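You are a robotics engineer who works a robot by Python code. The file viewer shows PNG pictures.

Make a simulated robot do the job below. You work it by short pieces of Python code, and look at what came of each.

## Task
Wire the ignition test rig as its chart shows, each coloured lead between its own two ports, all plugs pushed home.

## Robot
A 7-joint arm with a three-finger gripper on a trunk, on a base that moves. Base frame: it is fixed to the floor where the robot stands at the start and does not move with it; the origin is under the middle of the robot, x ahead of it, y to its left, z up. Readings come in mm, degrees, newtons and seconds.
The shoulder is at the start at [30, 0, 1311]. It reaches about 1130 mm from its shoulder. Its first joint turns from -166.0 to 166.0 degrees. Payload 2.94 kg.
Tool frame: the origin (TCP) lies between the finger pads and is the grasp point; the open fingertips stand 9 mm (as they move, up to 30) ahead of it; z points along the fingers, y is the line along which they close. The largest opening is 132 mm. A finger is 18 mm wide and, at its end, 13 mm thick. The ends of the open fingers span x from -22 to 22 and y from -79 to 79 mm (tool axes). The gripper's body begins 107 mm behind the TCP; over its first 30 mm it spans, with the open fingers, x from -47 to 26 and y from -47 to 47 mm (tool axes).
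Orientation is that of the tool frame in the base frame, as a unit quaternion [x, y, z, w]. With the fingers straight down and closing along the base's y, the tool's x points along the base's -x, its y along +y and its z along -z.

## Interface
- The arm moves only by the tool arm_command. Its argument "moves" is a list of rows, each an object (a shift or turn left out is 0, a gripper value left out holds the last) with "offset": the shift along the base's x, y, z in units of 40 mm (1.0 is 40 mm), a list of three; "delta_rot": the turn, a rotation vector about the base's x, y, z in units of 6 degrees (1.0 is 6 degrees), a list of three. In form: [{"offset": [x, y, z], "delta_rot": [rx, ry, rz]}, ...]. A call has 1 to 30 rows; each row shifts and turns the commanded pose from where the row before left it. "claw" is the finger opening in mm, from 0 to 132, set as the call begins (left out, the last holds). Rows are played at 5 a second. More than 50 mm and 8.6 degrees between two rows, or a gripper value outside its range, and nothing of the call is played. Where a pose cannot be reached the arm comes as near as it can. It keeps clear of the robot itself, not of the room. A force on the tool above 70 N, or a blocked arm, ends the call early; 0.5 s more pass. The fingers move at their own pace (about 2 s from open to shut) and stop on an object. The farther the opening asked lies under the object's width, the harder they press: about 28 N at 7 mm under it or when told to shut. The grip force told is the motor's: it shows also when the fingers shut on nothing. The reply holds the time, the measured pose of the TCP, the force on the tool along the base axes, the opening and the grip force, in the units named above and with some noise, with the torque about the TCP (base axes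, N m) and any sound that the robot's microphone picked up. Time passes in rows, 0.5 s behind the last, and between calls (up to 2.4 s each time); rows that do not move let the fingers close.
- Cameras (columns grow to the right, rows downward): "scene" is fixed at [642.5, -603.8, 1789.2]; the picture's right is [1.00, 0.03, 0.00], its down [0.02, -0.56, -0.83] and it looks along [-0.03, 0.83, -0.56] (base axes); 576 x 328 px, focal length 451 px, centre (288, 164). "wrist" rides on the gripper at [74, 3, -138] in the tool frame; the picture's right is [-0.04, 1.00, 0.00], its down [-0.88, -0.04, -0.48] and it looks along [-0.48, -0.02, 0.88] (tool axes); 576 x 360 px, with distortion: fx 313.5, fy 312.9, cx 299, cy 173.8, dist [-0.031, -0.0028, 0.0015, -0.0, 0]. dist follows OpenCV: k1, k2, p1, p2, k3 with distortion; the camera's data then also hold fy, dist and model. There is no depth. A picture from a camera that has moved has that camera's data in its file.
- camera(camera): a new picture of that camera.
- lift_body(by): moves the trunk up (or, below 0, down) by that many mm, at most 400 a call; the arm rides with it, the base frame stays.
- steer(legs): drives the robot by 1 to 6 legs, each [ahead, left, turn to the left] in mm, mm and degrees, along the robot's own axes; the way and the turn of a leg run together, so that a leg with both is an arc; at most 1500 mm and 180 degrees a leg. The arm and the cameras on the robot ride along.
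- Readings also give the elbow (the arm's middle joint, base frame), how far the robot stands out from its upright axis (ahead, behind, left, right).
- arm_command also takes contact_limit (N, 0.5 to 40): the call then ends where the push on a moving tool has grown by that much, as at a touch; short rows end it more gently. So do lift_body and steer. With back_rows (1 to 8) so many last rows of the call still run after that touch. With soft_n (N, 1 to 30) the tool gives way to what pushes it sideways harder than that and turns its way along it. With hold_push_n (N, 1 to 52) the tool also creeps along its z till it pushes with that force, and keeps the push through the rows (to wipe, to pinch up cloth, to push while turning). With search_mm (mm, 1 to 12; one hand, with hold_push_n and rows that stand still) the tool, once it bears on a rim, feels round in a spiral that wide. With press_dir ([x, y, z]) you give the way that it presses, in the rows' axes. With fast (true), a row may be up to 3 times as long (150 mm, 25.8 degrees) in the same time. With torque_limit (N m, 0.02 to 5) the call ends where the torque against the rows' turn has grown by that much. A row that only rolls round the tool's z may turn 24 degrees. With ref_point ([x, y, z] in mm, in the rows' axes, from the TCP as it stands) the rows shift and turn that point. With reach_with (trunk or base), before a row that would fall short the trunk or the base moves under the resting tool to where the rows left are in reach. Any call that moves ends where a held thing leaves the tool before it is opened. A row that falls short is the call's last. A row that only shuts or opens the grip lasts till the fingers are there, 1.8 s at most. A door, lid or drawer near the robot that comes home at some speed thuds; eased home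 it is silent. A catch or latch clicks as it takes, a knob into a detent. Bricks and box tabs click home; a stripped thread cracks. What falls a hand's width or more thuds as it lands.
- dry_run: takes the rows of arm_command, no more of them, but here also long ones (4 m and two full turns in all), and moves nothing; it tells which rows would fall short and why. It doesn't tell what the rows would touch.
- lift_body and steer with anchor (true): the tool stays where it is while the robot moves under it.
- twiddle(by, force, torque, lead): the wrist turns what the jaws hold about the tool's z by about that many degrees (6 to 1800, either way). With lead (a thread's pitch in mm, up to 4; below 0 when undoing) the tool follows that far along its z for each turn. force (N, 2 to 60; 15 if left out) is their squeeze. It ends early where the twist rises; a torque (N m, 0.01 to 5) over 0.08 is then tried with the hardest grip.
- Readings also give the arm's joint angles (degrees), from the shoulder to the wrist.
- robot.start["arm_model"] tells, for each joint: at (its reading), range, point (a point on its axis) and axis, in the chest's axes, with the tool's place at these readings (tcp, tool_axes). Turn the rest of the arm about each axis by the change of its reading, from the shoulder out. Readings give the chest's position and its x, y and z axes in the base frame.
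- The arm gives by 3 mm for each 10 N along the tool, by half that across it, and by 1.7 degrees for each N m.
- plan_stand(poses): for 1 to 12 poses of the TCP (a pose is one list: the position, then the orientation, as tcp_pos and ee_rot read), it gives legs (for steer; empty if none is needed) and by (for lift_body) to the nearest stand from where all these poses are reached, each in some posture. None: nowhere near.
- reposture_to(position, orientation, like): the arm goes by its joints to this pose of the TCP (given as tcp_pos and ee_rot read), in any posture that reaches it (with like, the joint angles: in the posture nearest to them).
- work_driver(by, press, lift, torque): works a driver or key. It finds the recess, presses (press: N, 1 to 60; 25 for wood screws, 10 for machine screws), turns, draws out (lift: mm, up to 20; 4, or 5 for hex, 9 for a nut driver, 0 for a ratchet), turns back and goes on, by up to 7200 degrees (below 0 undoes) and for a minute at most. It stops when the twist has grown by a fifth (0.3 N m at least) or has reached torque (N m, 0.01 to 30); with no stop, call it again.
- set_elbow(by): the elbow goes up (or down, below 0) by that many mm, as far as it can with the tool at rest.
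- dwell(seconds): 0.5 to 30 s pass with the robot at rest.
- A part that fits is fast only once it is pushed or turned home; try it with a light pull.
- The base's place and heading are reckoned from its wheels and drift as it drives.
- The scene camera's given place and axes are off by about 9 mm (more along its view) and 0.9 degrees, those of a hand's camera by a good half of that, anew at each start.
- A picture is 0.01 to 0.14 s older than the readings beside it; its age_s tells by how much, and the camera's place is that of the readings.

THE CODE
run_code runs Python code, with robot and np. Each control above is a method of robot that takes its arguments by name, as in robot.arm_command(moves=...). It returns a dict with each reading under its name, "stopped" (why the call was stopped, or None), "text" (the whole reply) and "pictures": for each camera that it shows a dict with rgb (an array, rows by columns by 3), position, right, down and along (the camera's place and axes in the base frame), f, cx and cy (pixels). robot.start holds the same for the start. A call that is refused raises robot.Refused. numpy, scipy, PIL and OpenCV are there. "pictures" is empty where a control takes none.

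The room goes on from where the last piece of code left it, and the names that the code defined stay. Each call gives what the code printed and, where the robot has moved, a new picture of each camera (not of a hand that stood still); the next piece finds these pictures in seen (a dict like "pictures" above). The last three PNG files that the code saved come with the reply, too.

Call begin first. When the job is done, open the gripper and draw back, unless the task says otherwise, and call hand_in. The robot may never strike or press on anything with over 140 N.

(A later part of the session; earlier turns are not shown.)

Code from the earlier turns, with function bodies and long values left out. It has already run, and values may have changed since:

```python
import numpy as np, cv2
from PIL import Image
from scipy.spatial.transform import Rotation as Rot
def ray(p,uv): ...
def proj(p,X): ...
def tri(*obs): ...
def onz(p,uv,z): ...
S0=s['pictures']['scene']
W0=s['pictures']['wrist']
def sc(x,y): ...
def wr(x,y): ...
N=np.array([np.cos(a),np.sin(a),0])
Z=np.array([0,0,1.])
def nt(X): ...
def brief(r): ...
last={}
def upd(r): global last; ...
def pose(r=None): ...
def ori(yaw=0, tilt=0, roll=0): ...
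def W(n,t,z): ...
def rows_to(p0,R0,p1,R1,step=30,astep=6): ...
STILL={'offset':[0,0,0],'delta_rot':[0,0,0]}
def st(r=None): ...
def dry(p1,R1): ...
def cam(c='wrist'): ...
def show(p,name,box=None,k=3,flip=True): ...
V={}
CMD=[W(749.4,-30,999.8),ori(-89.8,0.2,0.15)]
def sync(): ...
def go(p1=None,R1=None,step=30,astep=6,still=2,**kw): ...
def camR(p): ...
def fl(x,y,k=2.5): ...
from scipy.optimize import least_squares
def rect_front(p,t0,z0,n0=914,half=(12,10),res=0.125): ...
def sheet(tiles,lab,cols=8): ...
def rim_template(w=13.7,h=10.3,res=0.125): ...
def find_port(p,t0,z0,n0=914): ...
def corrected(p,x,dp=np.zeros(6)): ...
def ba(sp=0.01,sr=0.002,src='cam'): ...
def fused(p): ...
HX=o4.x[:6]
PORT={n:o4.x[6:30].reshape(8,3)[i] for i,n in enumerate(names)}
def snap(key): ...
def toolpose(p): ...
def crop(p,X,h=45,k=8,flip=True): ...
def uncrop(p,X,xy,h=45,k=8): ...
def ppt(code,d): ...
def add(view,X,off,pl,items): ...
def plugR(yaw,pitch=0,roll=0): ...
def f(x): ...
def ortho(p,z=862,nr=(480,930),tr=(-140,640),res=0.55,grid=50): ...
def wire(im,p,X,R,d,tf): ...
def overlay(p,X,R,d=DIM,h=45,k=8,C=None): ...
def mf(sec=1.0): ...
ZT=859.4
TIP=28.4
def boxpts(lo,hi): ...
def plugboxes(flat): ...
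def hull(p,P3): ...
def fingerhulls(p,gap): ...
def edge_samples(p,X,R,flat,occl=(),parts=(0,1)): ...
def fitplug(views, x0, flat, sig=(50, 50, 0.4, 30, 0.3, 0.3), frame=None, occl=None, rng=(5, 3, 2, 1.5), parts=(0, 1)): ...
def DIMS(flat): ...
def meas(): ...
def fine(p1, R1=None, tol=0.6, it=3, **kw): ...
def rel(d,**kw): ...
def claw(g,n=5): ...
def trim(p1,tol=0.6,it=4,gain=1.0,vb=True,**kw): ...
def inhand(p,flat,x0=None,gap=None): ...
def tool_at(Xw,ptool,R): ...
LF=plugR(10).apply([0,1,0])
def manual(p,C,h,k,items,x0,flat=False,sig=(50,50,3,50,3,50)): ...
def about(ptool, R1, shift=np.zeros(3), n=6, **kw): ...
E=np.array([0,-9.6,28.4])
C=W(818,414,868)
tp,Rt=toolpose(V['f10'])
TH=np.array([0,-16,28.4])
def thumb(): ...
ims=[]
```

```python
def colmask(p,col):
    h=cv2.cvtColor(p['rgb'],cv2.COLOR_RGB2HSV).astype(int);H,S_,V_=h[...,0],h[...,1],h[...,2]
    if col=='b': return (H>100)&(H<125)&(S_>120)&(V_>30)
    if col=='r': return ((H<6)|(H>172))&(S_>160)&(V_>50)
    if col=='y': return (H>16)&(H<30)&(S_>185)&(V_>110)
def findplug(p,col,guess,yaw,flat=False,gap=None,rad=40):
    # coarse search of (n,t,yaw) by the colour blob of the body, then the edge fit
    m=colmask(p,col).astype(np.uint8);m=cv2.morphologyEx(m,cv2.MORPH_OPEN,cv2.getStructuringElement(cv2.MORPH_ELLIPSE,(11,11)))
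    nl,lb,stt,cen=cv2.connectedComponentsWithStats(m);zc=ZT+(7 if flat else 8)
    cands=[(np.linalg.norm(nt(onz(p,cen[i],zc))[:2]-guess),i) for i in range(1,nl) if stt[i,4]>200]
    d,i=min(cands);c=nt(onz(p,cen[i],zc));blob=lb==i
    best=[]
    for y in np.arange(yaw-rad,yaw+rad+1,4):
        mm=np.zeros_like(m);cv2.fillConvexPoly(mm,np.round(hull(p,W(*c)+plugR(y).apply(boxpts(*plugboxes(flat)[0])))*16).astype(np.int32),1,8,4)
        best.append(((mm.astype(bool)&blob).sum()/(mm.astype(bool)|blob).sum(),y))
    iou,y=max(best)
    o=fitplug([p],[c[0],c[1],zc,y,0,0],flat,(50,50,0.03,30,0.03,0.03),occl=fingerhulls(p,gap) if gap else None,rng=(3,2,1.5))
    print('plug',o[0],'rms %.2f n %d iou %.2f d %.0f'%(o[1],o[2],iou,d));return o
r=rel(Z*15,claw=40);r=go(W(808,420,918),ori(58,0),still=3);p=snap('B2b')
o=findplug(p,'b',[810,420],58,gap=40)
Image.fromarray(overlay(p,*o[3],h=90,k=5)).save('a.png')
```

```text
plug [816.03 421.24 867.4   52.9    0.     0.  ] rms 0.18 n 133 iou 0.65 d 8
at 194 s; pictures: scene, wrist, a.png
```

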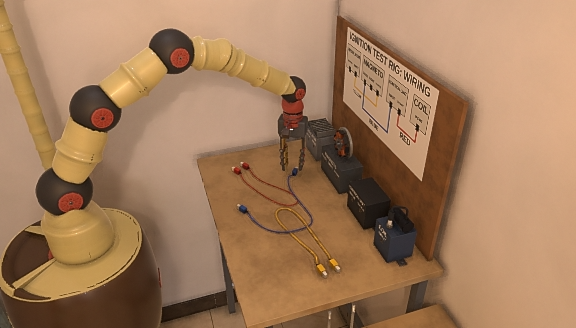

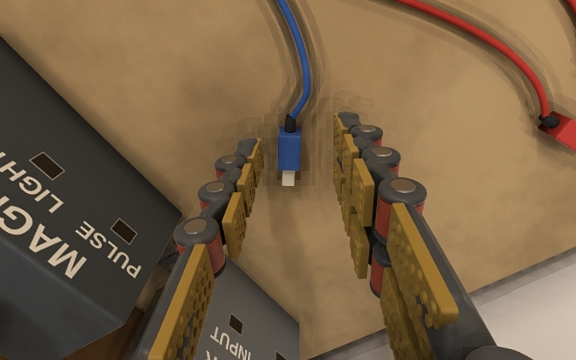

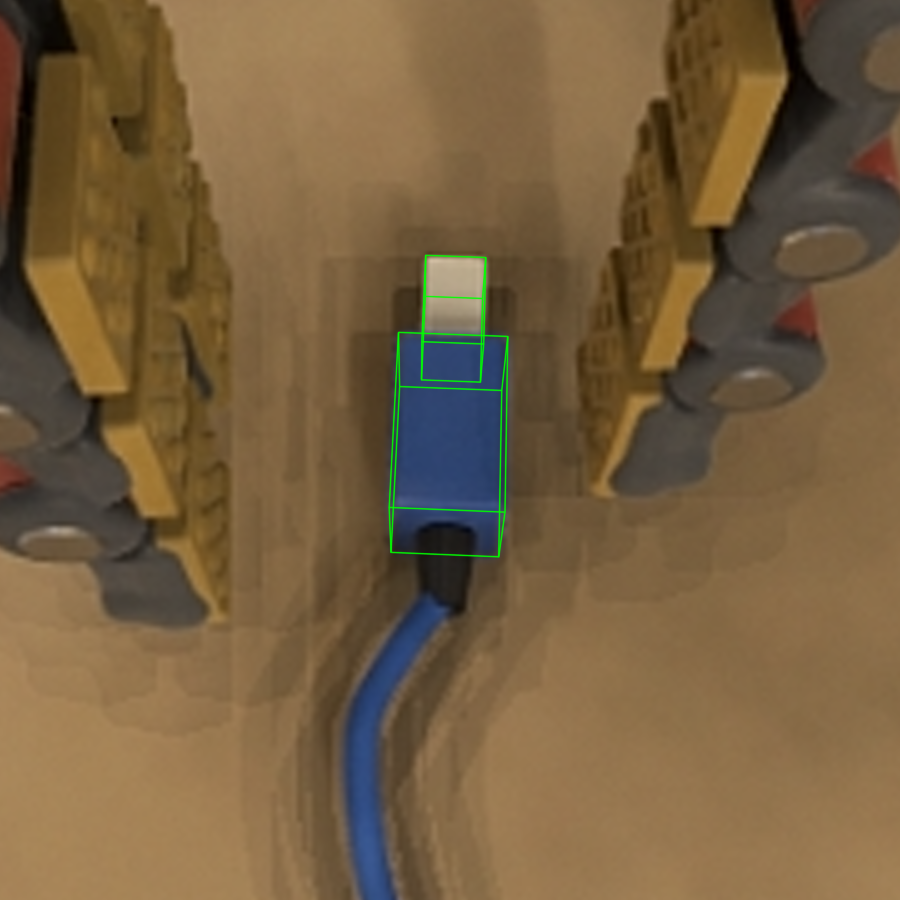

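```python
def grasp(x,g,back=0.0,opening=26,close=8,tilt=0):
    # x: plug pose; g: fingertip height over the table; back: TCP behind the body's middle
    R=ori(x[3],tilt);fw=plugR(x[3]).apply([1,0,0]);tip=W(x[0],x[1],ZT+g)-fw*back;tg=tip-R.apply([0,0,TIP])
    b=meas()[0]-CMD[0]
    go(tg+Z*max(17-g,8)-b,R,step=10,still=3,claw=opening);b=0.5*b+0.5*(meas()[0]-CMD[0])
    r=go(tg-b,R,step=3,still=3,contact_limit=4);m1=meas()[0]
    r=claw(close,6);m2=meas()[0];m=0.5*(m1+m2);print('grasp err',nt(m-tg));st();return m
m=grasp(o[0],10);HB=m[2]-ZT
rel(Z*25,step=10)
YW=45;R=ori(YW,0,30);piv=np.array([0,-7,HB])
r=go(tool_at(W(780,440,ZT+10),piv,R),R,step=10,astep=5);st()
r=rel(-Z*16,step=1,still=0,contact_limit=2);st()
p=snap('f1');tp,Rt=toolpose(p);print(nt(tp+Rt.apply(piv)),mf())
RT=plugR(YW).apply([0,-1,0]);C=tp+Rt.apply(piv)+Z*8;ims=[crop(p,C,45,5)]
rel(-Z*0.5,still=0)
claw(19,4);st();ims.append(crop(snap('f2'),C,45,5))
rel(RT*5+Z*1.0,step=1.5);ims.append(crop(snap('f3'),C,45,5))
rel(RT*5+Z*0.5,step=1.5);ims.append(crop(snap('f4'),C,45,5))
rel(RT*6,step=1.5);ims.append(crop(snap('f5'),C,45,5));st()
rel(RT*6,step=1.5);ims.append(crop(snap('f6'),C,45,5));st()
Image.fromarray(sheet(ims,range(6),3)).save('a.png')
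```

```text
grasp err [1.38 0.74 1.65]
t 198.2 ntz [817.95 422.66 898.9 ] yaw/tilt/roll [53.13  0.23  0.69] F [-0.31  1.18  0.1 ] tq [-0.02  0.03  0.  ] gap 13.9 22.2 J [-17.0, 35.0, 21.6, 68.5, 0.6, 54.9, -37.7] 
t 201.3 ntz [789.54 430.87 908.7 ] yaw/tilt/roll [44.8  -0.15 30.2 ] F [-0.56  0.21  0.6 ] tq [-0.01 -0.02  0.  ] gap 13.9 22.5 J [-9.2, 44.8, 17.1, 60.3, 24.4, 77.8, -46.4] 
STOPPED stopped in row 12: the force on the tool changed by as much as was asked; the commanded pose now lies on the row's line, as far along as the tool got
t 204.2 ntz [791.07 429.25 897.2 ] yaw/tilt/roll [44.8  -0.15 30.2 ] F [ 0.34 -0.23 -0.3 ] tq [ 0.01  0.03 -0.01] gap 13.9 22.4 J [-9.3, 45.7, 17.3, 59.8, 24.4, 77.2, -46.6] stopped in row 12: the force on the tool changed by as much as was asked; the commanded pose now lies on the row's line, as far along as the tool got
[781.01 439.   858.81] [-0.09 -0.3   0.07]
t 207.0 ntz [790.63 429.2  897.  ] yaw/tilt/roll [45.05  0.15 30.33] F [ 0.62 -0.34  0.6 ] tq [ 0.05  0.04 -0.01] gap 19.1 0.5 J [-9.2, 45.7, 17.4, 59.9, 24.6, 77.2, -46.8] 
t 210.9 ntz [801.33 418.01 897.3 ] yaw/tilt/roll [45.05  0.15 30.33] F [0.34 0.62 0.3 ] tq [ 0.01 -0.03  0.01] gap 19.1 0.0 J [-8.2, 47.2, 16.5, 58.0, 24.1, 78.6, -47.1] 
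t 212.2 ntz [806.03 415.75 897.3 ] yaw/tilt/roll [45.05  0.15 30.33] F [ 0.1   0.28 -0.1 ] tq [ 0.01 -0.01  0.02] gap 19.1 0.1 J [-8.0, 48.0, 16.1, 57.1, 23.9, 79.2, -47.0]
at 212 s; pictures: scene, wrist, a.png
```

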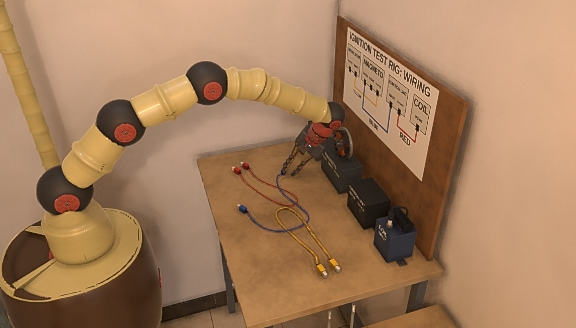

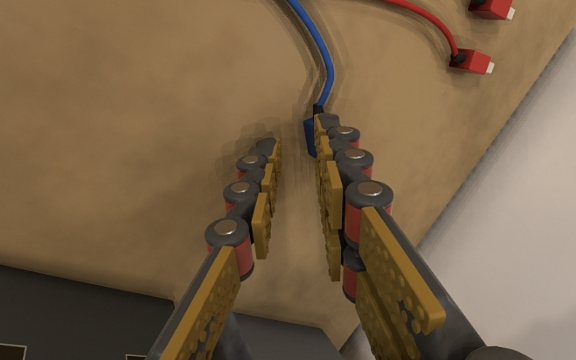

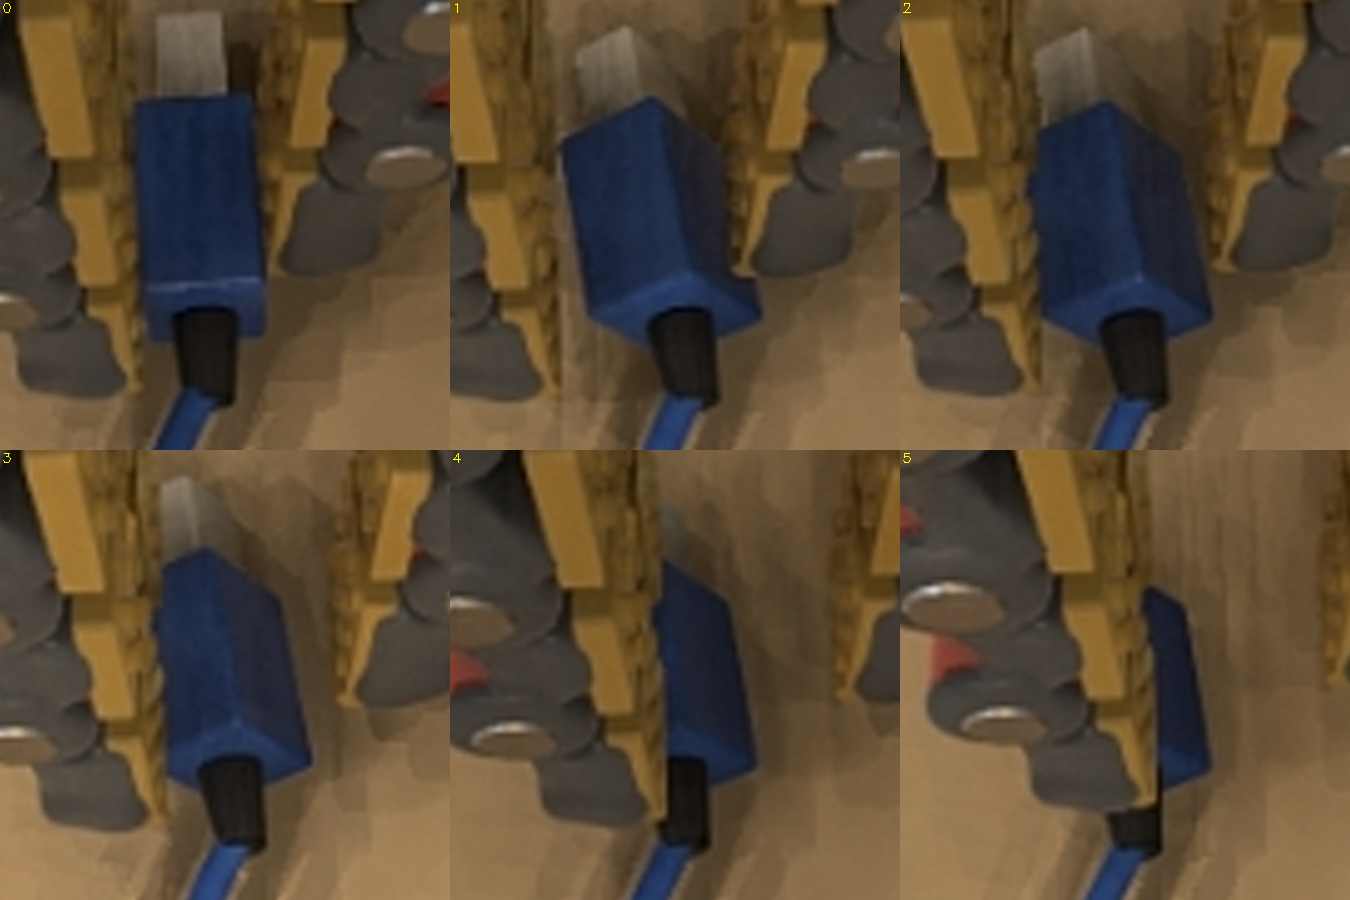

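```python
def path(pts,R=None,still=2,**kw):
    # rows through TCP points (commanded frame), same orientation
    rows=[];pp=CMD[0]
    for q in pts: rows.append({'offset':list((q-pp)/40),'delta_rot':[0,0,0]});pp=q
    r=upd(robot.arm_command(moves=rows+[STILL]*still,**kw))
    if r['stopped'] or 'out of reach' in r['text']: print(r['stopped']);sync()
    else: CMD[0]=pp
    return r
rel(Z*15,step=8);go(W(783,440,918),ori(50,0),claw=40,still=4);p=snap('B2c')
o=findplug(p,'b',[778,445],50,gap=40);x=o[0]
def tip_setup(x,sg,psi=20,gap=21,h0=12.5):
    # sg=+1: roll to the left (thumb pushes); sg=-1: roll to the right (pair pushes)
    R=ori(x[3],0,-sg*psi);D=plugR(x[3]).apply([0,sg,0]);E=np.array([0,-sg*gap/2,TIP])
    piv=W(x[0],x[1],ZT)+D*7
    e0=piv-D*(14+(16-h0)*np.tan(np.radians(psi)))+Z*h0
    go(tool_at(e0-D*3+Z*14,E,R),R,step=10,astep=5,still=3,claw=gap);b=meas()[0]-CMD[0]
    go(tool_at(e0-D*2.5,E,R)-b,R,step=3,still=3,contact_limit=3);b=0.4*b+0.6*(meas()[0]-CMD[0])
    go(tool_at(e0+D*0.7,E,R)-b,R,step=1.5,still=2)
    return dict(R=R,D=D,E=E,piv=piv,psi=psi,h0=h0,start=CMD[0].copy())
def tip_arc(S,phi):
    psi=np.radians(S['psi']);f=np.radians(phi);s=16-(16-S['h0'])/np.cos(psi)
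    A=lambda f,s:np.array([-14*np.cos(f)+s*np.sin(f),14*np.sin(f)+s*np.cos(f)])
    d=A(min(f,psi),16)-A(0,16)
    if f>psi: d=d+A(f,s)-A(psi,s)
    return S['start']+S['D']*d[0]+Z*d[1]
S=tip_setup(x,-1);C=S['piv']+Z*8;ims=[crop(snap('f1'),C,45,5)];st()
for a,b in[(0,20),(20,40),(40,55),(55,70),(70,80)]:
    path([tip_arc(S,f) for f in np.arange(a+5,b+1,5)]);ims.append(crop(snap('f%d'%b),C,45,5))
st();Image.fromarray(sheet(ims,range(6),3)).save('a.png')
```

```text
plug [780.36 437.59 867.4   52.68   0.    -0.  ] rms 0.19 n 138 iou 0.68 d 7
t 220.0 ntz [789.6  430.75 894.8 ] yaw/tilt/roll [52.77  0.4  19.91] F [-0.72  0.37  0.1 ] tq [-0.03 -0.01  0.03] gap 21.2 0.0 J [-12.6, 41.5, 18.9, 63.1, 16.1, 70.2, -48.7] 
t 225.8 ntz [808.83 416.11 900.  ] yaw/tilt/roll [52.66  0.28 20.55] F [-2.36  1.4   6.6 ] tq [0.11 0.17 0.03] gap 22.2 2.6 J [-11.1, 44.6, 17.0, 59.3, 15.7, 73.6, -49.3]
at 226 s; pictures: scene, wrist, a.png
```

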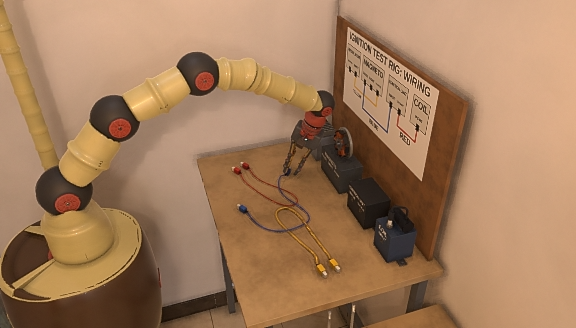

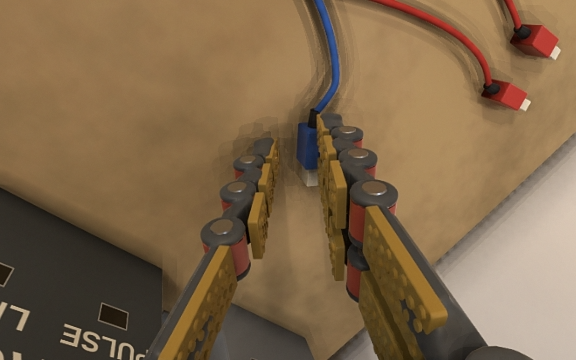

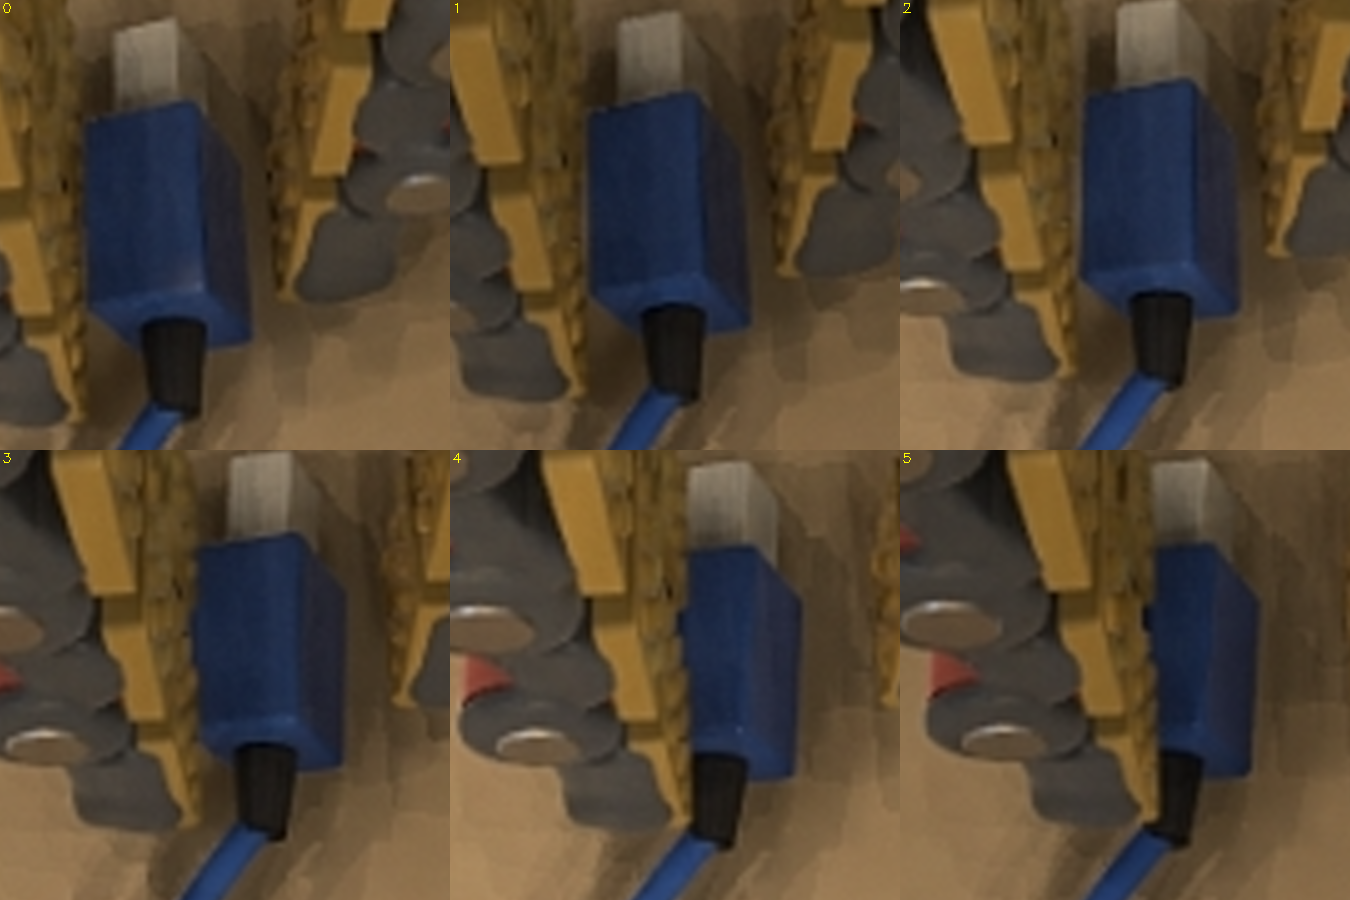

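```python
rel(Z*18,step=5);go(W(790,430,918),ori(50,0),claw=40,still=4);p=snap('B2d')
o=findplug(p,'b',[790,430],50,gap=40);x=o[0]
m=grasp(x,2.0,back=4)
rel(Z*30,step=10);go(W(860,395,932),ori(0,0),step=15,astep=5,still=3);st();p=snap('h1')
HB=m[2]-ZT
xh,e,n_,X,Rp=inhand(p,False,[4,0,-(HB-8),0,0,0]);print(xh,e,n_,HB)
Image.fromarray(overlay(p,X,Rp,h=70,k=6)).save('a.png')
```

```text
plug [791.57 428.08 867.4   45.08   0.     0.  ] rms 0.23 n 134 iou 0.68 d 3
grasp err [ 0.37 -0.8   0.28]
t 233.9 ntz [789.85 424.47 889.4 ] yaw/tilt/roll [45.46  0.19 -0.12] F [ 0.46 -0.49  2.  ] tq [ 0.03 -0.01  0.01] gap 14.0 17.8 J [-18.0, 31.2, 24.2, 73.0, 0.0, 51.1, -28.7] 
t 238.0 ntz [859.6  398.28 931.5 ] yaw/tilt/roll [ 0.42 -0.02 -0.11] F [-0.15  0.16 -0.2 ] tq [-0.01 -0.02  0.  ] gap 14.0 17.6 J [-14.4, 38.7, 18.0, 61.7, 0.0, 61.2, 12.7] 
[  5.05  -0.12 -22.65   0.36  -0.22  -0.22] 0.5131393941469006 132 30.676747242289025
at 238 s; pictures: scene, wrist, a.png
```

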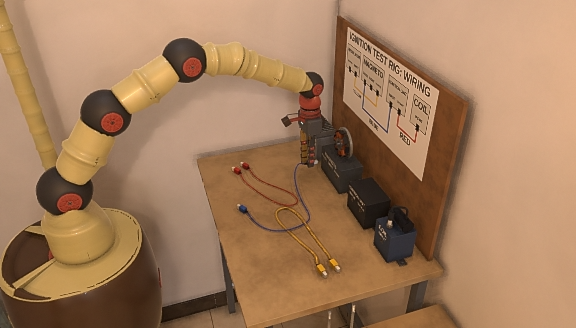

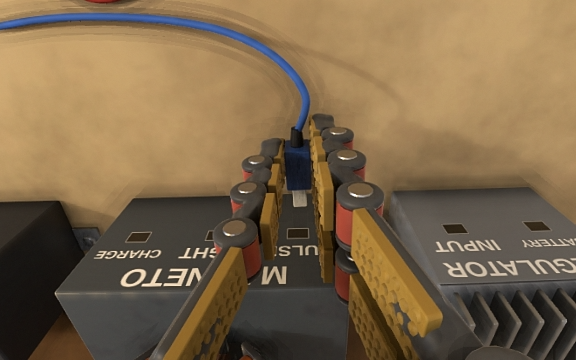

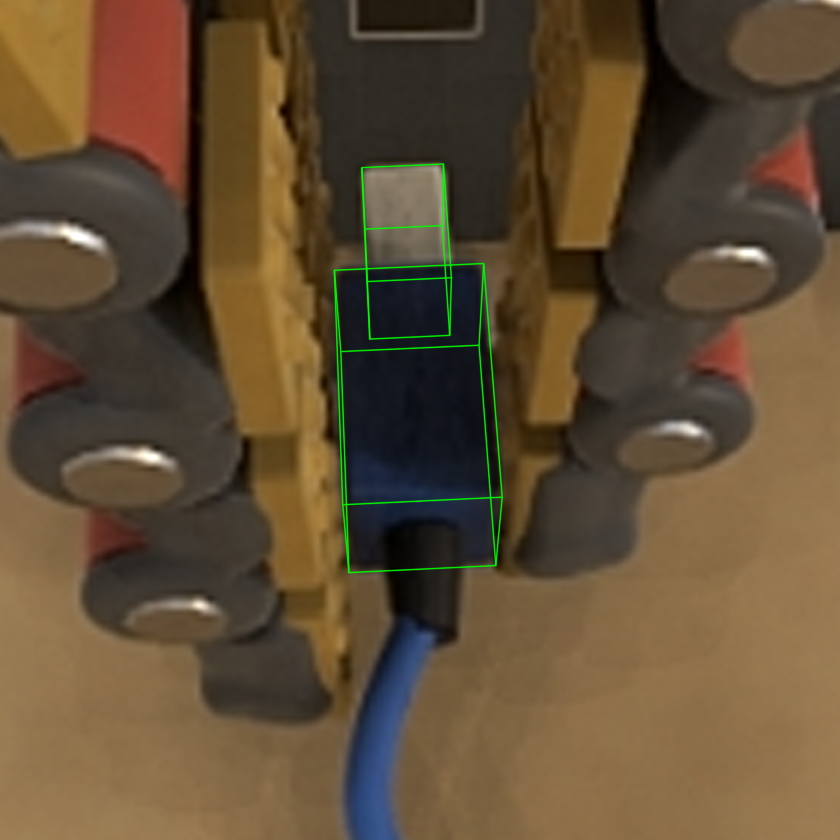

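```python
def locate(p,skip=(),vb=True):
    ob=[]
    for nme,c in PORT.items():
        if nme in skip: continue
        X=W(*c);uv=proj(p,X)[0]
        if not(20<uv[0]<556 and 15<uv[1]<345) or (X-p['position'])@p['along']<50: continue
        m,s_=find_port(p,c[1],c[2],c[0])
        if s_>0.62 and np.linalg.norm(m-uv)<6: ob.append((nme,X,m,s_))
    def mk(d):
        q=dict(p);q['position']=p['position']+d[:3];M=(Rot.from_rotvec(np.radians(d[3:]))*camR(p)).as_matrix();q.update(right=M[:,0],down=M[:,1],along=M[:,2]);return q
    o=least_squares(lambda d:np.r_[np.ravel([(proj(mk(d),X)[0]-m)/0.2 for _,X,m,_ in ob]),d[:3]/0.7,d[3:]/0.08],np.zeros(6))
    if vb: print('  ports',[(a,round(float(d),2)) for a,b,c,d in ob],'corr',nt(o.x[:3]))
    return mk(o.x)
FLIP=Rot.from_quat([0,1,0,0])
def nose(p,xh):
    tp,R=toolpose(p);F=R*FLIP;Rp=F*Rot.from_euler('ZYX',xh[3:],degrees=True)
    return tp+F.apply(xh[:3])+Rp.apply([25,0,0])
def align(name,xh,dist,skip=(),it=3,tol=0.4):
    for i in range(it):
        p=locate(snap('al'),skip);e=W(*PORT[name])-N*dist-nose(p,xh);print('  align err',nt(e))
        if np.linalg.norm(nt(e)[1:])<tol and abs(e@N)<1.5: break
        rel(e*(1 if np.linalg.norm(e)>3 else 0.8),step=5,still=3)
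    return p
p=align('pulse',xh,8);p=align('pulse',xh,4,skip=('pulse',))
ims=[crop(p,nose(p,xh),45,7)]
r=rel(N*9,step=0.7,contact_limit=4,still=0);st();print(mf())
p=locate(snap('h2'),('pulse',));print('nose',nt(nose(p,xh))-PORT['pulse']);ims.append(crop(p,nose(p,xh),45,7))
Image.fromarray(np.hstack(ims)).save('a.png')
```

```text
ports [('bat', 0.82), ('rin', 0.79), ('pulse', 0.87), ('charge', 0.83)] corr [ 0.07 -0.55 -0.49]
  align err [16.81 -2.37 -0.42]
  ports [('bat', 0.8), ('rin', 0.81), ('pulse', 0.76), ('light', 0.84), ('charge', 0.8)] corr [0.56 0.48 0.04]
  align err [1.49 0.08 0.75]
  ports [('bat', 0.75), ('rin', 0.8), ('pulse', 0.78), ('light', 0.79), ('charge', 0.88)] corr [ 0.15  0.07 -1.06]
  align err [0.4  1.02 0.41]
  ports [('bat', 0.7), ('rin', 0.74), ('light', 0.79), ('charge', 0.88)] corr [0.03 0.35 0.56]
  align err [ 4.04 -0.32 -0.47]
  ports [('bat', 0.74), ('rin', 0.73), ('light', 0.73), ('charge', 0.84)] corr [-0.49  0.57 -1.14]
  align err [-1.12 -0.07 -0.07]
STOPPED stopped in row 10: the force on the tool changed by as much as was asked; the commanded pose now lies on the row's line, as far along as the tool got
t 244.8 ntz [885.62 395.74 931.  ] yaw/tilt/roll [ 0.42 -0.13 -0.09] F [-1.28 -0.59  0.3 ] tq [-0.06  0.04  0.  ] gap 14.0 17.5 J [-13.8, 43.4, 15.6, 56.4, 0.0, 64.2, 12.2] stopped in row 10: the force on the tool changed by as much as was asked; the commanded pose now lies on the row's line, as far along as the tool got
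[-1.38 -0.31  0.08]
  ports [('bat', 0.66), ('rin', 0.8), ('light', 0.84), ('charge', 0.72)] corr [-0.77 -0.12 -0.5 ]
nose [ 0.79  0.63 -0.73]
at 246 s; pictures: scene, wrist, a.png
```

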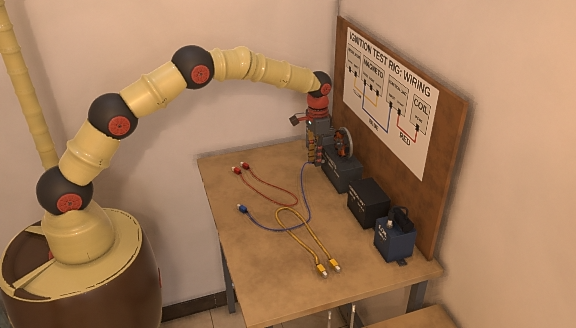

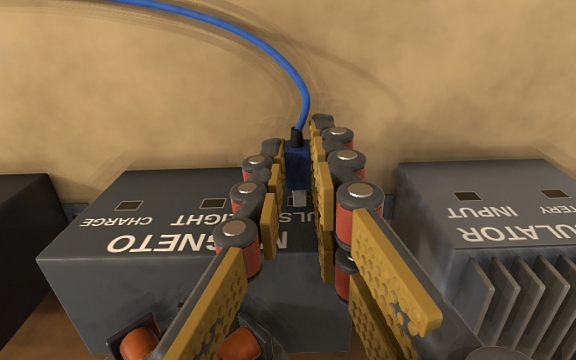

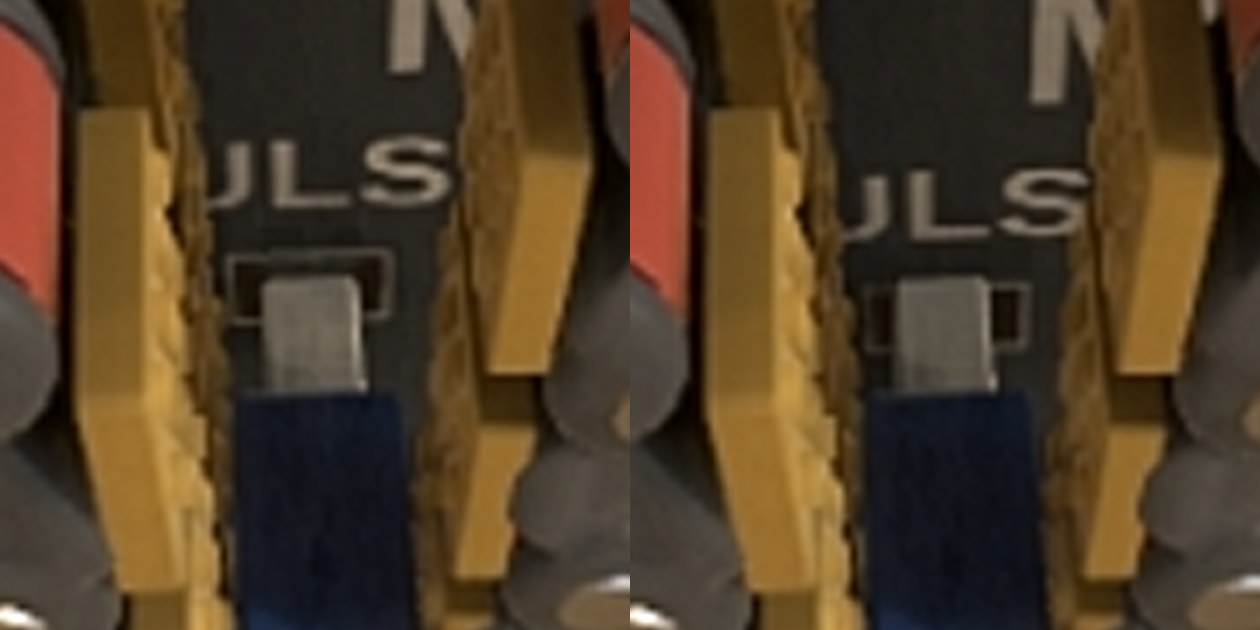

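```python
r=upd(robot.arm_command(moves=[STILL]*3,hold_push_n=6,search_mm=2,press_dir=list(N)));print(r['text']);sync();st()
p=locate(snap('h2'),('pulse',));print('nose',nt(nose(p,xh))-PORT['pulse'])
Image.fromarray(crop(p,nose(p,xh),45,8)).save('a.png')
```

```text
time_s: 262.9
tcp_pos: [694.5, 677.4, 931.0]
ee_rot: [-0.176, 0.984, 0.001, -0.002]
force: [-6.6, -6.4, -0.8]
mean force: [-5.24, -2.64, -1.01]
torque: [-0.16, 0.11, -0.12]
finger_gap: 14.0
finger_force: 17.9
joint angles: [-13.8, 44.0, 15.4, 55.8, 0.2, 64.7, 12.5]
elbow: [362.7, 460.3, 1343.0]
joints allow a turn about the tool's z of: [150.0, -180.0]
the tool went since the first touch: [0.8, 0.1, -0.2]
trunk travel left (down, up): [-167.0, 373.0]
robot x, y, heading: [21.8, 251.1, 18.8]
stands out: [830.0, 277.0, 313.0, 270.0]
chest position: [28.4, 254.8, 1102.8]
chest axes: [[0.9453, 0.326, -0.0054], [-0.326, 0.9454, -0.0019], [0.0045, 0.0035, 1.0]]
t 262.9 ntz [885.69 395.93 931.  ] yaw/tilt/roll [ 0.08 -0.21  0.15] F [-8.4  -3.73 -0.8 ] tq [-0.11  0.16 -0.12] gap 14.0 17.9 J [-13.8, 44.0, 15.4, 55.8, 0.2, 64.7, 12.5] 
  ports [('bat', 0.71), ('rin', 0.75), ('light', 0.85), ('charge', 0.77)] corr [ 0.39  0.41 -0.48]
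nose [ 1.61  0.41 -0.91]
at 263 s; pictures: scene, wrist, a.png
```

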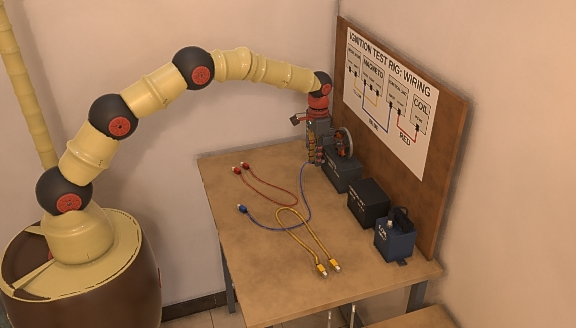

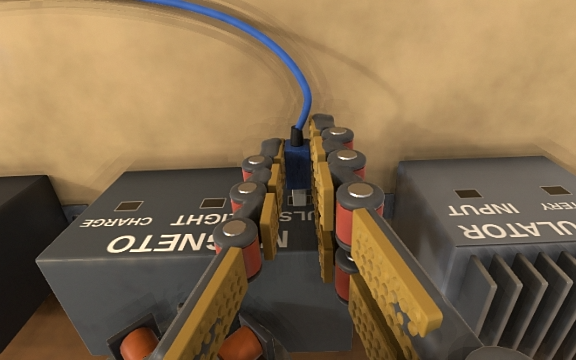

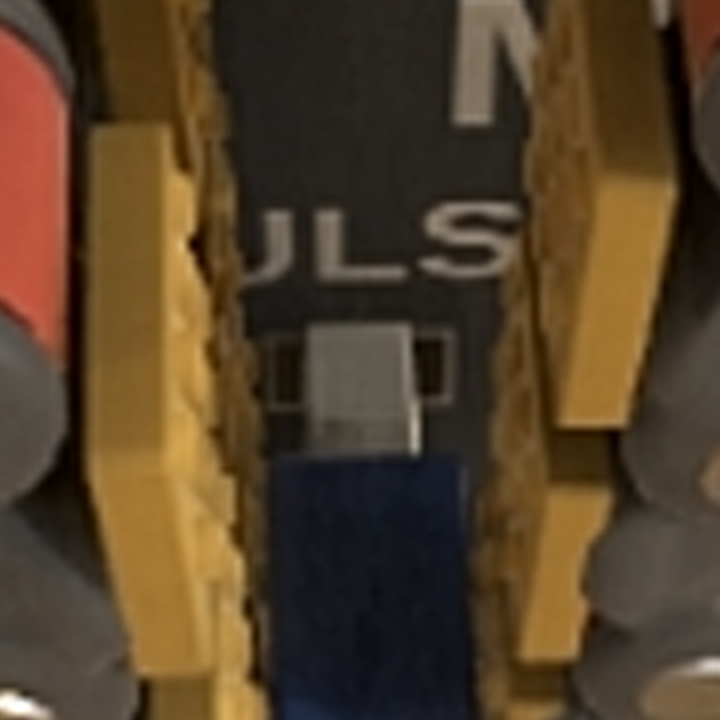

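```python
rel(-N*6,step=2,still=0);rel(-N*30,step=10)
go(W(790,425,905),ori(45,0),step=15,astep=5)
r=rel(-Z*20,step=2,still=0,contact_limit=2);st()
claw(24,4);rel(Z*25,step=10,claw=40,still=4);p=snap('B2e')
o=findplug(p,'b',[793,428],45,gap=40);x=o[0]
m=grasp(x,8.7);HB=m[2]-ZT
rel(Z*15,step=10)
YW=x[3];R=ori(YW,0,28);piv=np.array([0,-7,HB])
r=go(tool_at(W(775,440,ZT+8),piv,R),R,step=10,astep=5);st()
r=rel(-Z*16,step=1,still=0,contact_limit=2);st()
p=snap('f1');tp,Rt=toolpose(p);print(nt(tp+Rt.apply(piv)),mf())
RT=plugR(YW).apply([0,-1,0]);C=tp+Rt.apply(piv)+Z*8;ims=[crop(p,C,45,5)]
rel(-Z*0.5,still=0)
claw(17.5,4);st();ims.append(crop(snap('f2'),C,45,5))
rel(RT*5+Z*1.5,step=1.5);ims.append(crop(snap('f3'),C,45,5))
Image.fromarray(sheet(ims,range(6),3)).save('a.png')
```

```text
STOPPED stopped in row 10: the force on the tool changed by as much as was asked; the commanded pose now lies on the row's line, as far along as the tool got
t 270.4 ntz [791.4 425.5 891.3] yaw/tilt/roll [44.89  0.36 -0.5 ] F [ 0.31 -0.33  0.7 ] tq [0.02 0.02 0.  ] gap 14.0 17.1 J [-18.1, 31.2, 24.4, 72.7, -0.4, 50.8, -27.7] stopped in row 10: the force on the tool changed by as much as was asked; the commanded pose now lies on the row's line, as far along as the tool got
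plug [796.27 428.86 867.4   44.1    0.     0.  ] rms 0.18 n 133 iou 0.61 d 6
grasp err [-0.04 -1.06 -0.37]
t 277.9 ntz [796.98 428.78 896.9 ] yaw/tilt/roll [44.48 -0.06 -0.1 ] F [ 0.78 -0.5   0.3 ] tq [ 0.02 -0.01 -0.01] gap 14.1 17.6 J [-18.2, 31.9, 23.7, 71.5, -0.2, 52.6, -27.2] 
t 280.6 ntz [784.2  431.99 902.9 ] yaw/tilt/roll [44.37 -0.1  27.57] F [-0.73  0.05 -0.1 ] tq [-0.03 -0.01 -0.02] gap 14.1 17.2 J [-10.1, 42.5, 19.0, 62.0, 23.0, 74.5, -45.4] 
STOPPED stopped in row 11: the force on the tool changed by as much as was asked; the commanded pose now lies on the row's line, as far along as the tool got
t 283.2 ntz [784.8  431.02 895.5 ] yaw/tilt/roll [44.37 -0.1  27.57] F [-0.38  0.14 -0.3 ] tq [-0.02  0.01 -0.02] gap 14.1 17.4 J [-10.1, 43.0, 19.2, 61.8, 23.1, 74.0, -45.6] stopped in row 11: the force on the tool changed by as much as was asked; the commanded pose now lies on the row's line, as far along as the tool got
[777.19 438.22 859.51] [ 0.1  -0.04  0.15]
t 286.2 ntz [784.8  431.87 895.1 ] yaw/tilt/roll [44.6   0.15 27.86] F [0.14 0.38 1.1 ] tq [ 0.02 -0.02  0.01] gap 17.9 1.0 J [-10.0, 42.7, 19.4, 62.1, 23.5, 73.8, -46.1]
at 288 s; pictures: scene, wrist, a.png
```

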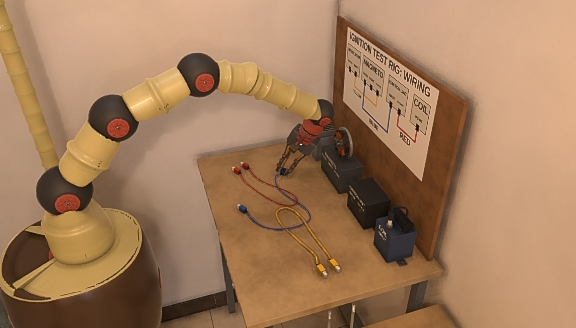

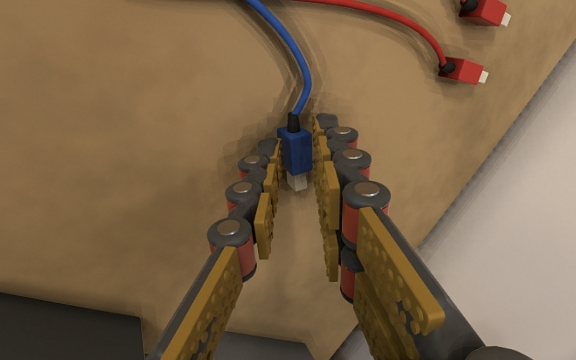

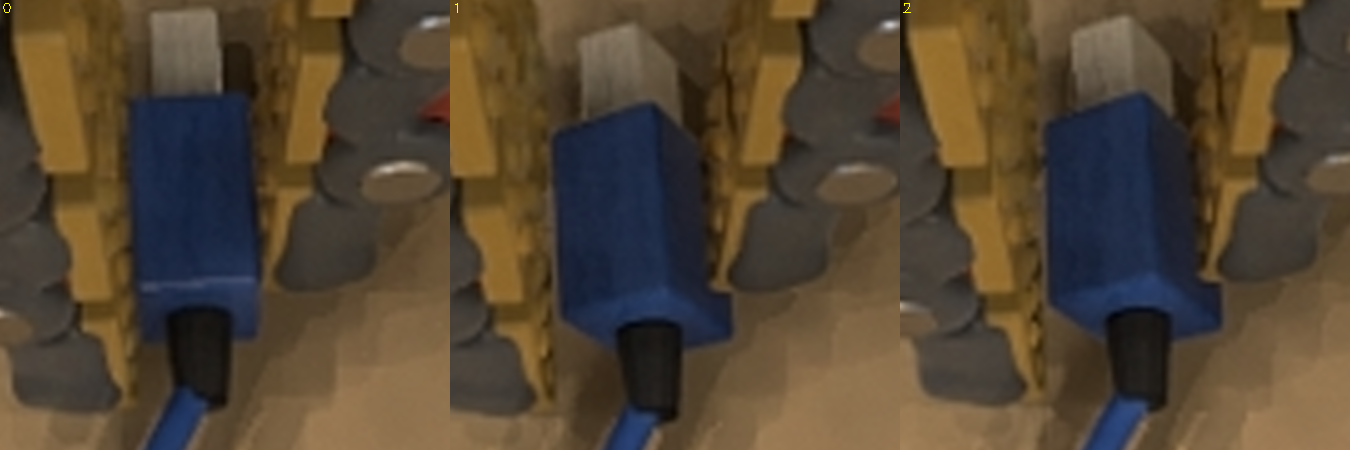

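```python
rel(Z*1.5,step=1.5,claw=24,still=4);rel(Z*20,step=8);go(W(780,435,960),ori(30,0),still=2);st()
AM=robot.start['arm_model'];AT=np.array(AM['at']);AX=np.array(AM['axis']);AP=np.array(AM['point']);RG=np.array(AM['range'])
def fk(q,chest=None):
    cp=np.array(last['chest position']) if chest is None else chest;CA=np.array(last['chest axes']).T
    R=np.eye(3);t=np.zeros(3);pts=[]
    for i in range(7):
        pts.append(R@AP[i]+t);Ri=Rot.from_rotvec(AX[i]/np.linalg.norm(AX[i])*np.radians(q[i]-AT[i])).as_matrix()
        t=t+R@(AP[i]-Ri@AP[i]);R=R@Ri
    return cp+CA@(R@np.array(AM['tcp'])+t),Rot.from_matrix(CA@R@np.array(AM['tool_axes']).T),[cp+CA@x for x in pts]
pp,RR,_=fk(last['joint angles']);print(pp-pose()[0],np.degrees((RR*pose()[1].inv()).as_rotvec()),last['chest axes'])
```

```text
t 291.7 ntz [779.25 434.77 959.5 ] yaw/tilt/roll [29.75  0.2   0.16] F [-1.12  0.73 -0.2 ] tq [-0.   -0.01  0.02] gap 23.4 0.0 J [-19.0, 26.6, 21.9, 74.1, 0.4, 56.8, -12.2] 
[-3.25 -2.79  4.23] [ 0.29 -0.19  0.07] [[0.9453, 0.3262, -0.0054], [-0.3263, 0.9453, -0.0026], [0.0043, 0.0042, 1.0]]
at 292 s; pictures: scene, wrist
```

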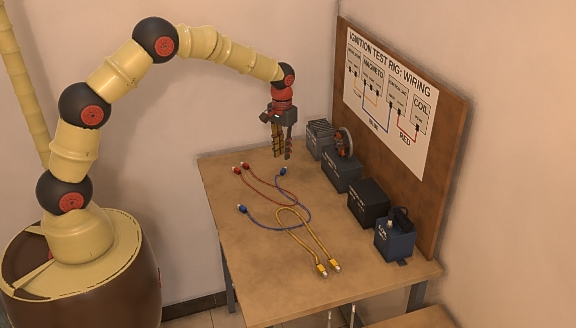

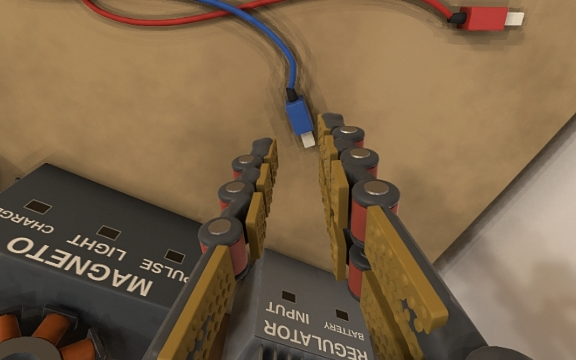

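```python
def ik(p,R,q0,chest=None,w=0.02):
    q0=np.array(q0,float)
    def f(q):
        pp,RR,_=fk(q,chest);return np.r_[pp-p,3*np.degrees((RR*R.inv()).as_rotvec()),w*(q-q0),0.02*(q[2]-25)]
    o=least_squares(f,np.clip(q0,RG[:,0]+.01,RG[:,1]-.01),bounds=(RG[:,0],RG[:,1]));return o.x,np.linalg.norm(o.fun[:6])
CH=np.array(last['chest position'])
def sweep(Xtip,yaw,rolls,q0,chest=None,tilt=0):
    q=q0
    for ro in rolls:
        R=ori(yaw,tilt,ro);q,e=ik(Xtip-R.apply([0,0,25]),R,q,chest)
        pts=fk(q,chest)[2];print(yaw,ro,q.round(0),'err %.1f'%e,'wrist',nt(pts[5]).round(0),'elbow',nt(pts[3]).round(0),'J3',nt(pts[2]).round(0))
for t0,yaw in[(350,-135),(350,-120),(400,-120),(250,-135)]:
    print('t0',t0);sweep(W(500,t0,868),yaw,[0,30,60,90],[-17,0,35,110,0,35,-yaw+17])
```

```text
t0 350
-135 0 [-20.  -3.  33. 120.   0.  30. 154.] err 0.0 wrist [ 500.  350. 1161.] elbow [ 272.  272. 1499.] J3 [ 131.  224. 1327.]
-135 30 [-31. -56.  95.  89. -22.  47. 172.] err 46.3 wrist [ 433.  397. 1151.] elbow [ 131.  222. 1376.] J3 [ -19.  135. 1230.]
-135 60 [-36. -61.  95.  95. -35.  45. 172.] err 122.8 wrist [ 396.  404. 1144.] elbow [ 112.  208. 1374.] J3 [ -20.  116. 1213.]
-135 90 [-40. -84.  95. 115. -54.  41. 172.] err 195.6 wrist [ 312.  364. 1129.] elbow [  32.  141. 1339.] J3 [ -34.   89. 1127.]
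t0 350
-120 0 [-20.  -3.  33. 120.   0.  30. 139.] err 0.0 wrist [ 500.  350. 1161.] elbow [ 272.  272. 1499.] J3 [ 131.  224. 1327.]
-120 30 [-35. -61.  95.  96. -31.  41. 172.] err 23.6 wrist [ 395.  397. 1140.] elbow [ 110.  207. 1374.] J3 [ -23.  119. 1212.]
-120 60 [-36. -77.  95. 110. -44.  34. 172.] err 100.4 wrist [ 338.  364. 1129.] elbow [  51.  166. 1354.] J3 [ -39.  103. 1154.]
-120 90 [-39. -84.  95. 117. -59.  35. 172.] err 173.9 wrist [ 307.  357. 1116.] elbow [  31.  142. 1339.] J3 [ -36.   91. 1127.]
t0 400
-120 0 [-27.  -1.  32. 117.   0.  31. 146.] err 0.0 wrist [ 500.  400. 1161.] elbow [ 277.  293. 1494.] J3 [ 139.  227. 1327.]
-120 30 [-40. -54.  95.  89. -27.  44. 172.] err 32.9 wrist [ 407.  440. 1145.] elbow [ 137.  225. 1376.] J3 [  -2.  114. 1234.]
-120 60 [-43. -62.  95.  97. -40.  40. 172.] err 110.6 wrist [ 367.  428. 1138.] elbow [ 111.  202. 1374.] J3 [  -7.   97. 1210.]
-120 90 [-44. -84.  95. 116. -58.  35. 172.] err 184.7 wrist [ 298.  375. 1123.] elbow [  39.  132. 1339.] J3 [ -22.   75. 1127.]
t0 250
-135 0 [ -5.  -5.  33. 123.   0.  29. 139.] err 0.0 wrist [ 500.  250. 1161.] elbow [ 266.  236. 1503.] J3 [ 122.  226. 1326.]
-135 30 [-20. -66.  95. 100. -31.  42. 172.] err 23.8 wrist [ 410.  321. 1140.] elbow [  84.  208. 1370.] J3 [ -53.  160. 1194.]
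-135 60 [-22. -84.  95. 116. -44.  36. 172.] err 98.7 wrist [ 343.  304. 1125.] elbow [  10.  179. 1339.] J3 [ -68.  149. 1127.]
-135 90 [-26. -84.  95. 118. -58.  38. 172.] err 173.7 wrist [ 330.  316. 1113.] elbow [  15.  169. 1339.] J3 [ -61.  133. 1127.]
at 292 s; pictures: none, as the robot has not moved
```

```python
def best_ik(p,R,chest=None,n=25,seed=0):
    rs=np.random.RandomState(seed);out=[]
    d=p-R.apply([0,0,270])-np.array([21.8,251.2,0]);j1=18.8-np.degrees(np.arctan2(d[1],d[0]))
    for j5 in(-90,0,90):
        for j6 in(-70,70):
            for j7 in(-100,100):
                q,e=ik(p,R,[j1,20,35,100,j5,j6,j7],chest,w=0.003)
                if e<0.5 and not any(np.abs(q-o)[4:].max()<15 for o in out): out.append(q)
    for q in out:
        pts=fk(q,chest)[2];print('  ',q.round(0),'wrist',nt(pts[5]).round(0),'elbow',nt(pts[3]).round(0))
    return out
for t0,yaw in[(350,-135),(400,-135),(300,-140)]:
    R=ori(yaw,0,90);print('edge',t0,yaw);best_ik(W(500,t0,868)-R.apply([0,0,25]),R)
for nme in['rin','charge','coil']:
    R=ori(0,20,88);print(nme);best_ik(W(890,PORT[nme][1],909)-R.apply([0,0,21]),R)
W0c=corrected(W0,HX)
print('wrench ring',nt(tri((V['y90'],fl(482,27)),(V['g15'],fl(505,110)),(W0c,wr(578,575)))[0]))
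print('bolt',nt(tri((V['y90'],fl(690,252)),(V['g15'],fl(693,318)),(V['y0'],fl(1268,637)))[0]))
print('slot',nt(tri((V['y90'],fl(863,28)),(V['g40'],fl(843,150)),(W0c,wr(632,412)))[0]))
print('stud tops',nt(tri((S0,sc(600,1247)),(W0c,wr(517,586)))[0]),nt(tri((S0,sc(695,1220)),(W0c,wr(595,562)))[0]))
print('edge',[nt(onz(V['b2'],uv,ZT)) for uv in[(300,335),(400,230),(560,70)]],nt(onz(V['r0'],fl(180,545),ZT)))
```

```text
edge 350 -135
   [-66.  47.  26. 117. -70.  87. -81.] wrist [293. 557. 868.] elbow [ 304.  581. 1282.]
   [-66.  47.  26. 117. 110. -87.  99.] wrist [293. 557. 868.] elbow [ 304.  581. 1282.]
edge 400 -135
   [-69.  47.  25. 110. -67.  89. -87.] wrist [293. 607. 868.] elbow [ 286.  589. 1282.]
   [-69.  47.  26. 110. 113. -89.  93.] wrist [293. 607. 868.] elbow [ 286.  589. 1282.]
edge 300 -140
   [-61.  47.  26. 119. -70.  86. -78.] wrist [312. 525. 868.] elbow [ 336.  565. 1280.]
   [-61.  47.  26. 119. 110. -86. 102.] wrist [312. 524. 868.] elbow [ 336.  565. 1280.]
rin
   [ -1.  52.  25.  72. -74. -78. 119.] wrist [791. 225. 919.] elbow [ 543.  226. 1251.]
   [ -1.  52.  25.  72. 106.  78. -61.] wrist [791. 225. 918.] elbow [ 543.  226. 1251.]
charge
   [ 16.  55.  25.  65. -89. -87. 125.] wrist [791.  20. 919.] elbow [ 531.  103. 1231.]
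   [ 16.  55.  25.  65.  91.  87. -55.] wrist [791.  20. 918.] elbow [ 531.  103. 1231.]
coil
   [  37.   85.   17.    9.  -99. -106.  156.] wrist [ 791. -289.  919.] elbow [ 479.  -41. 1033.]
   [ 37.  85.  17.  10.  81. 106. -24.] wrist [ 791. -289.  918.] elbow [ 479.  -41. 1036.]
wrench ring [ 862.7 -424.7  785.9]
bolt [ 741.53 -271.44  747.49]
slot [ 672.35 -252.25  889.05]
stud tops [ 651.19 -289.02 1087.55] [ 700.36 -266.06 1043.54]
edge [array([503.36, 469.97, 859.4 ]), array([507.24, 320.87, 859.4 ]), array([504.81, 176.44, 859.4 ])] [647.17 637.35 859.4 ]
at 292 s; pictures: none, as the robot has not moved
```

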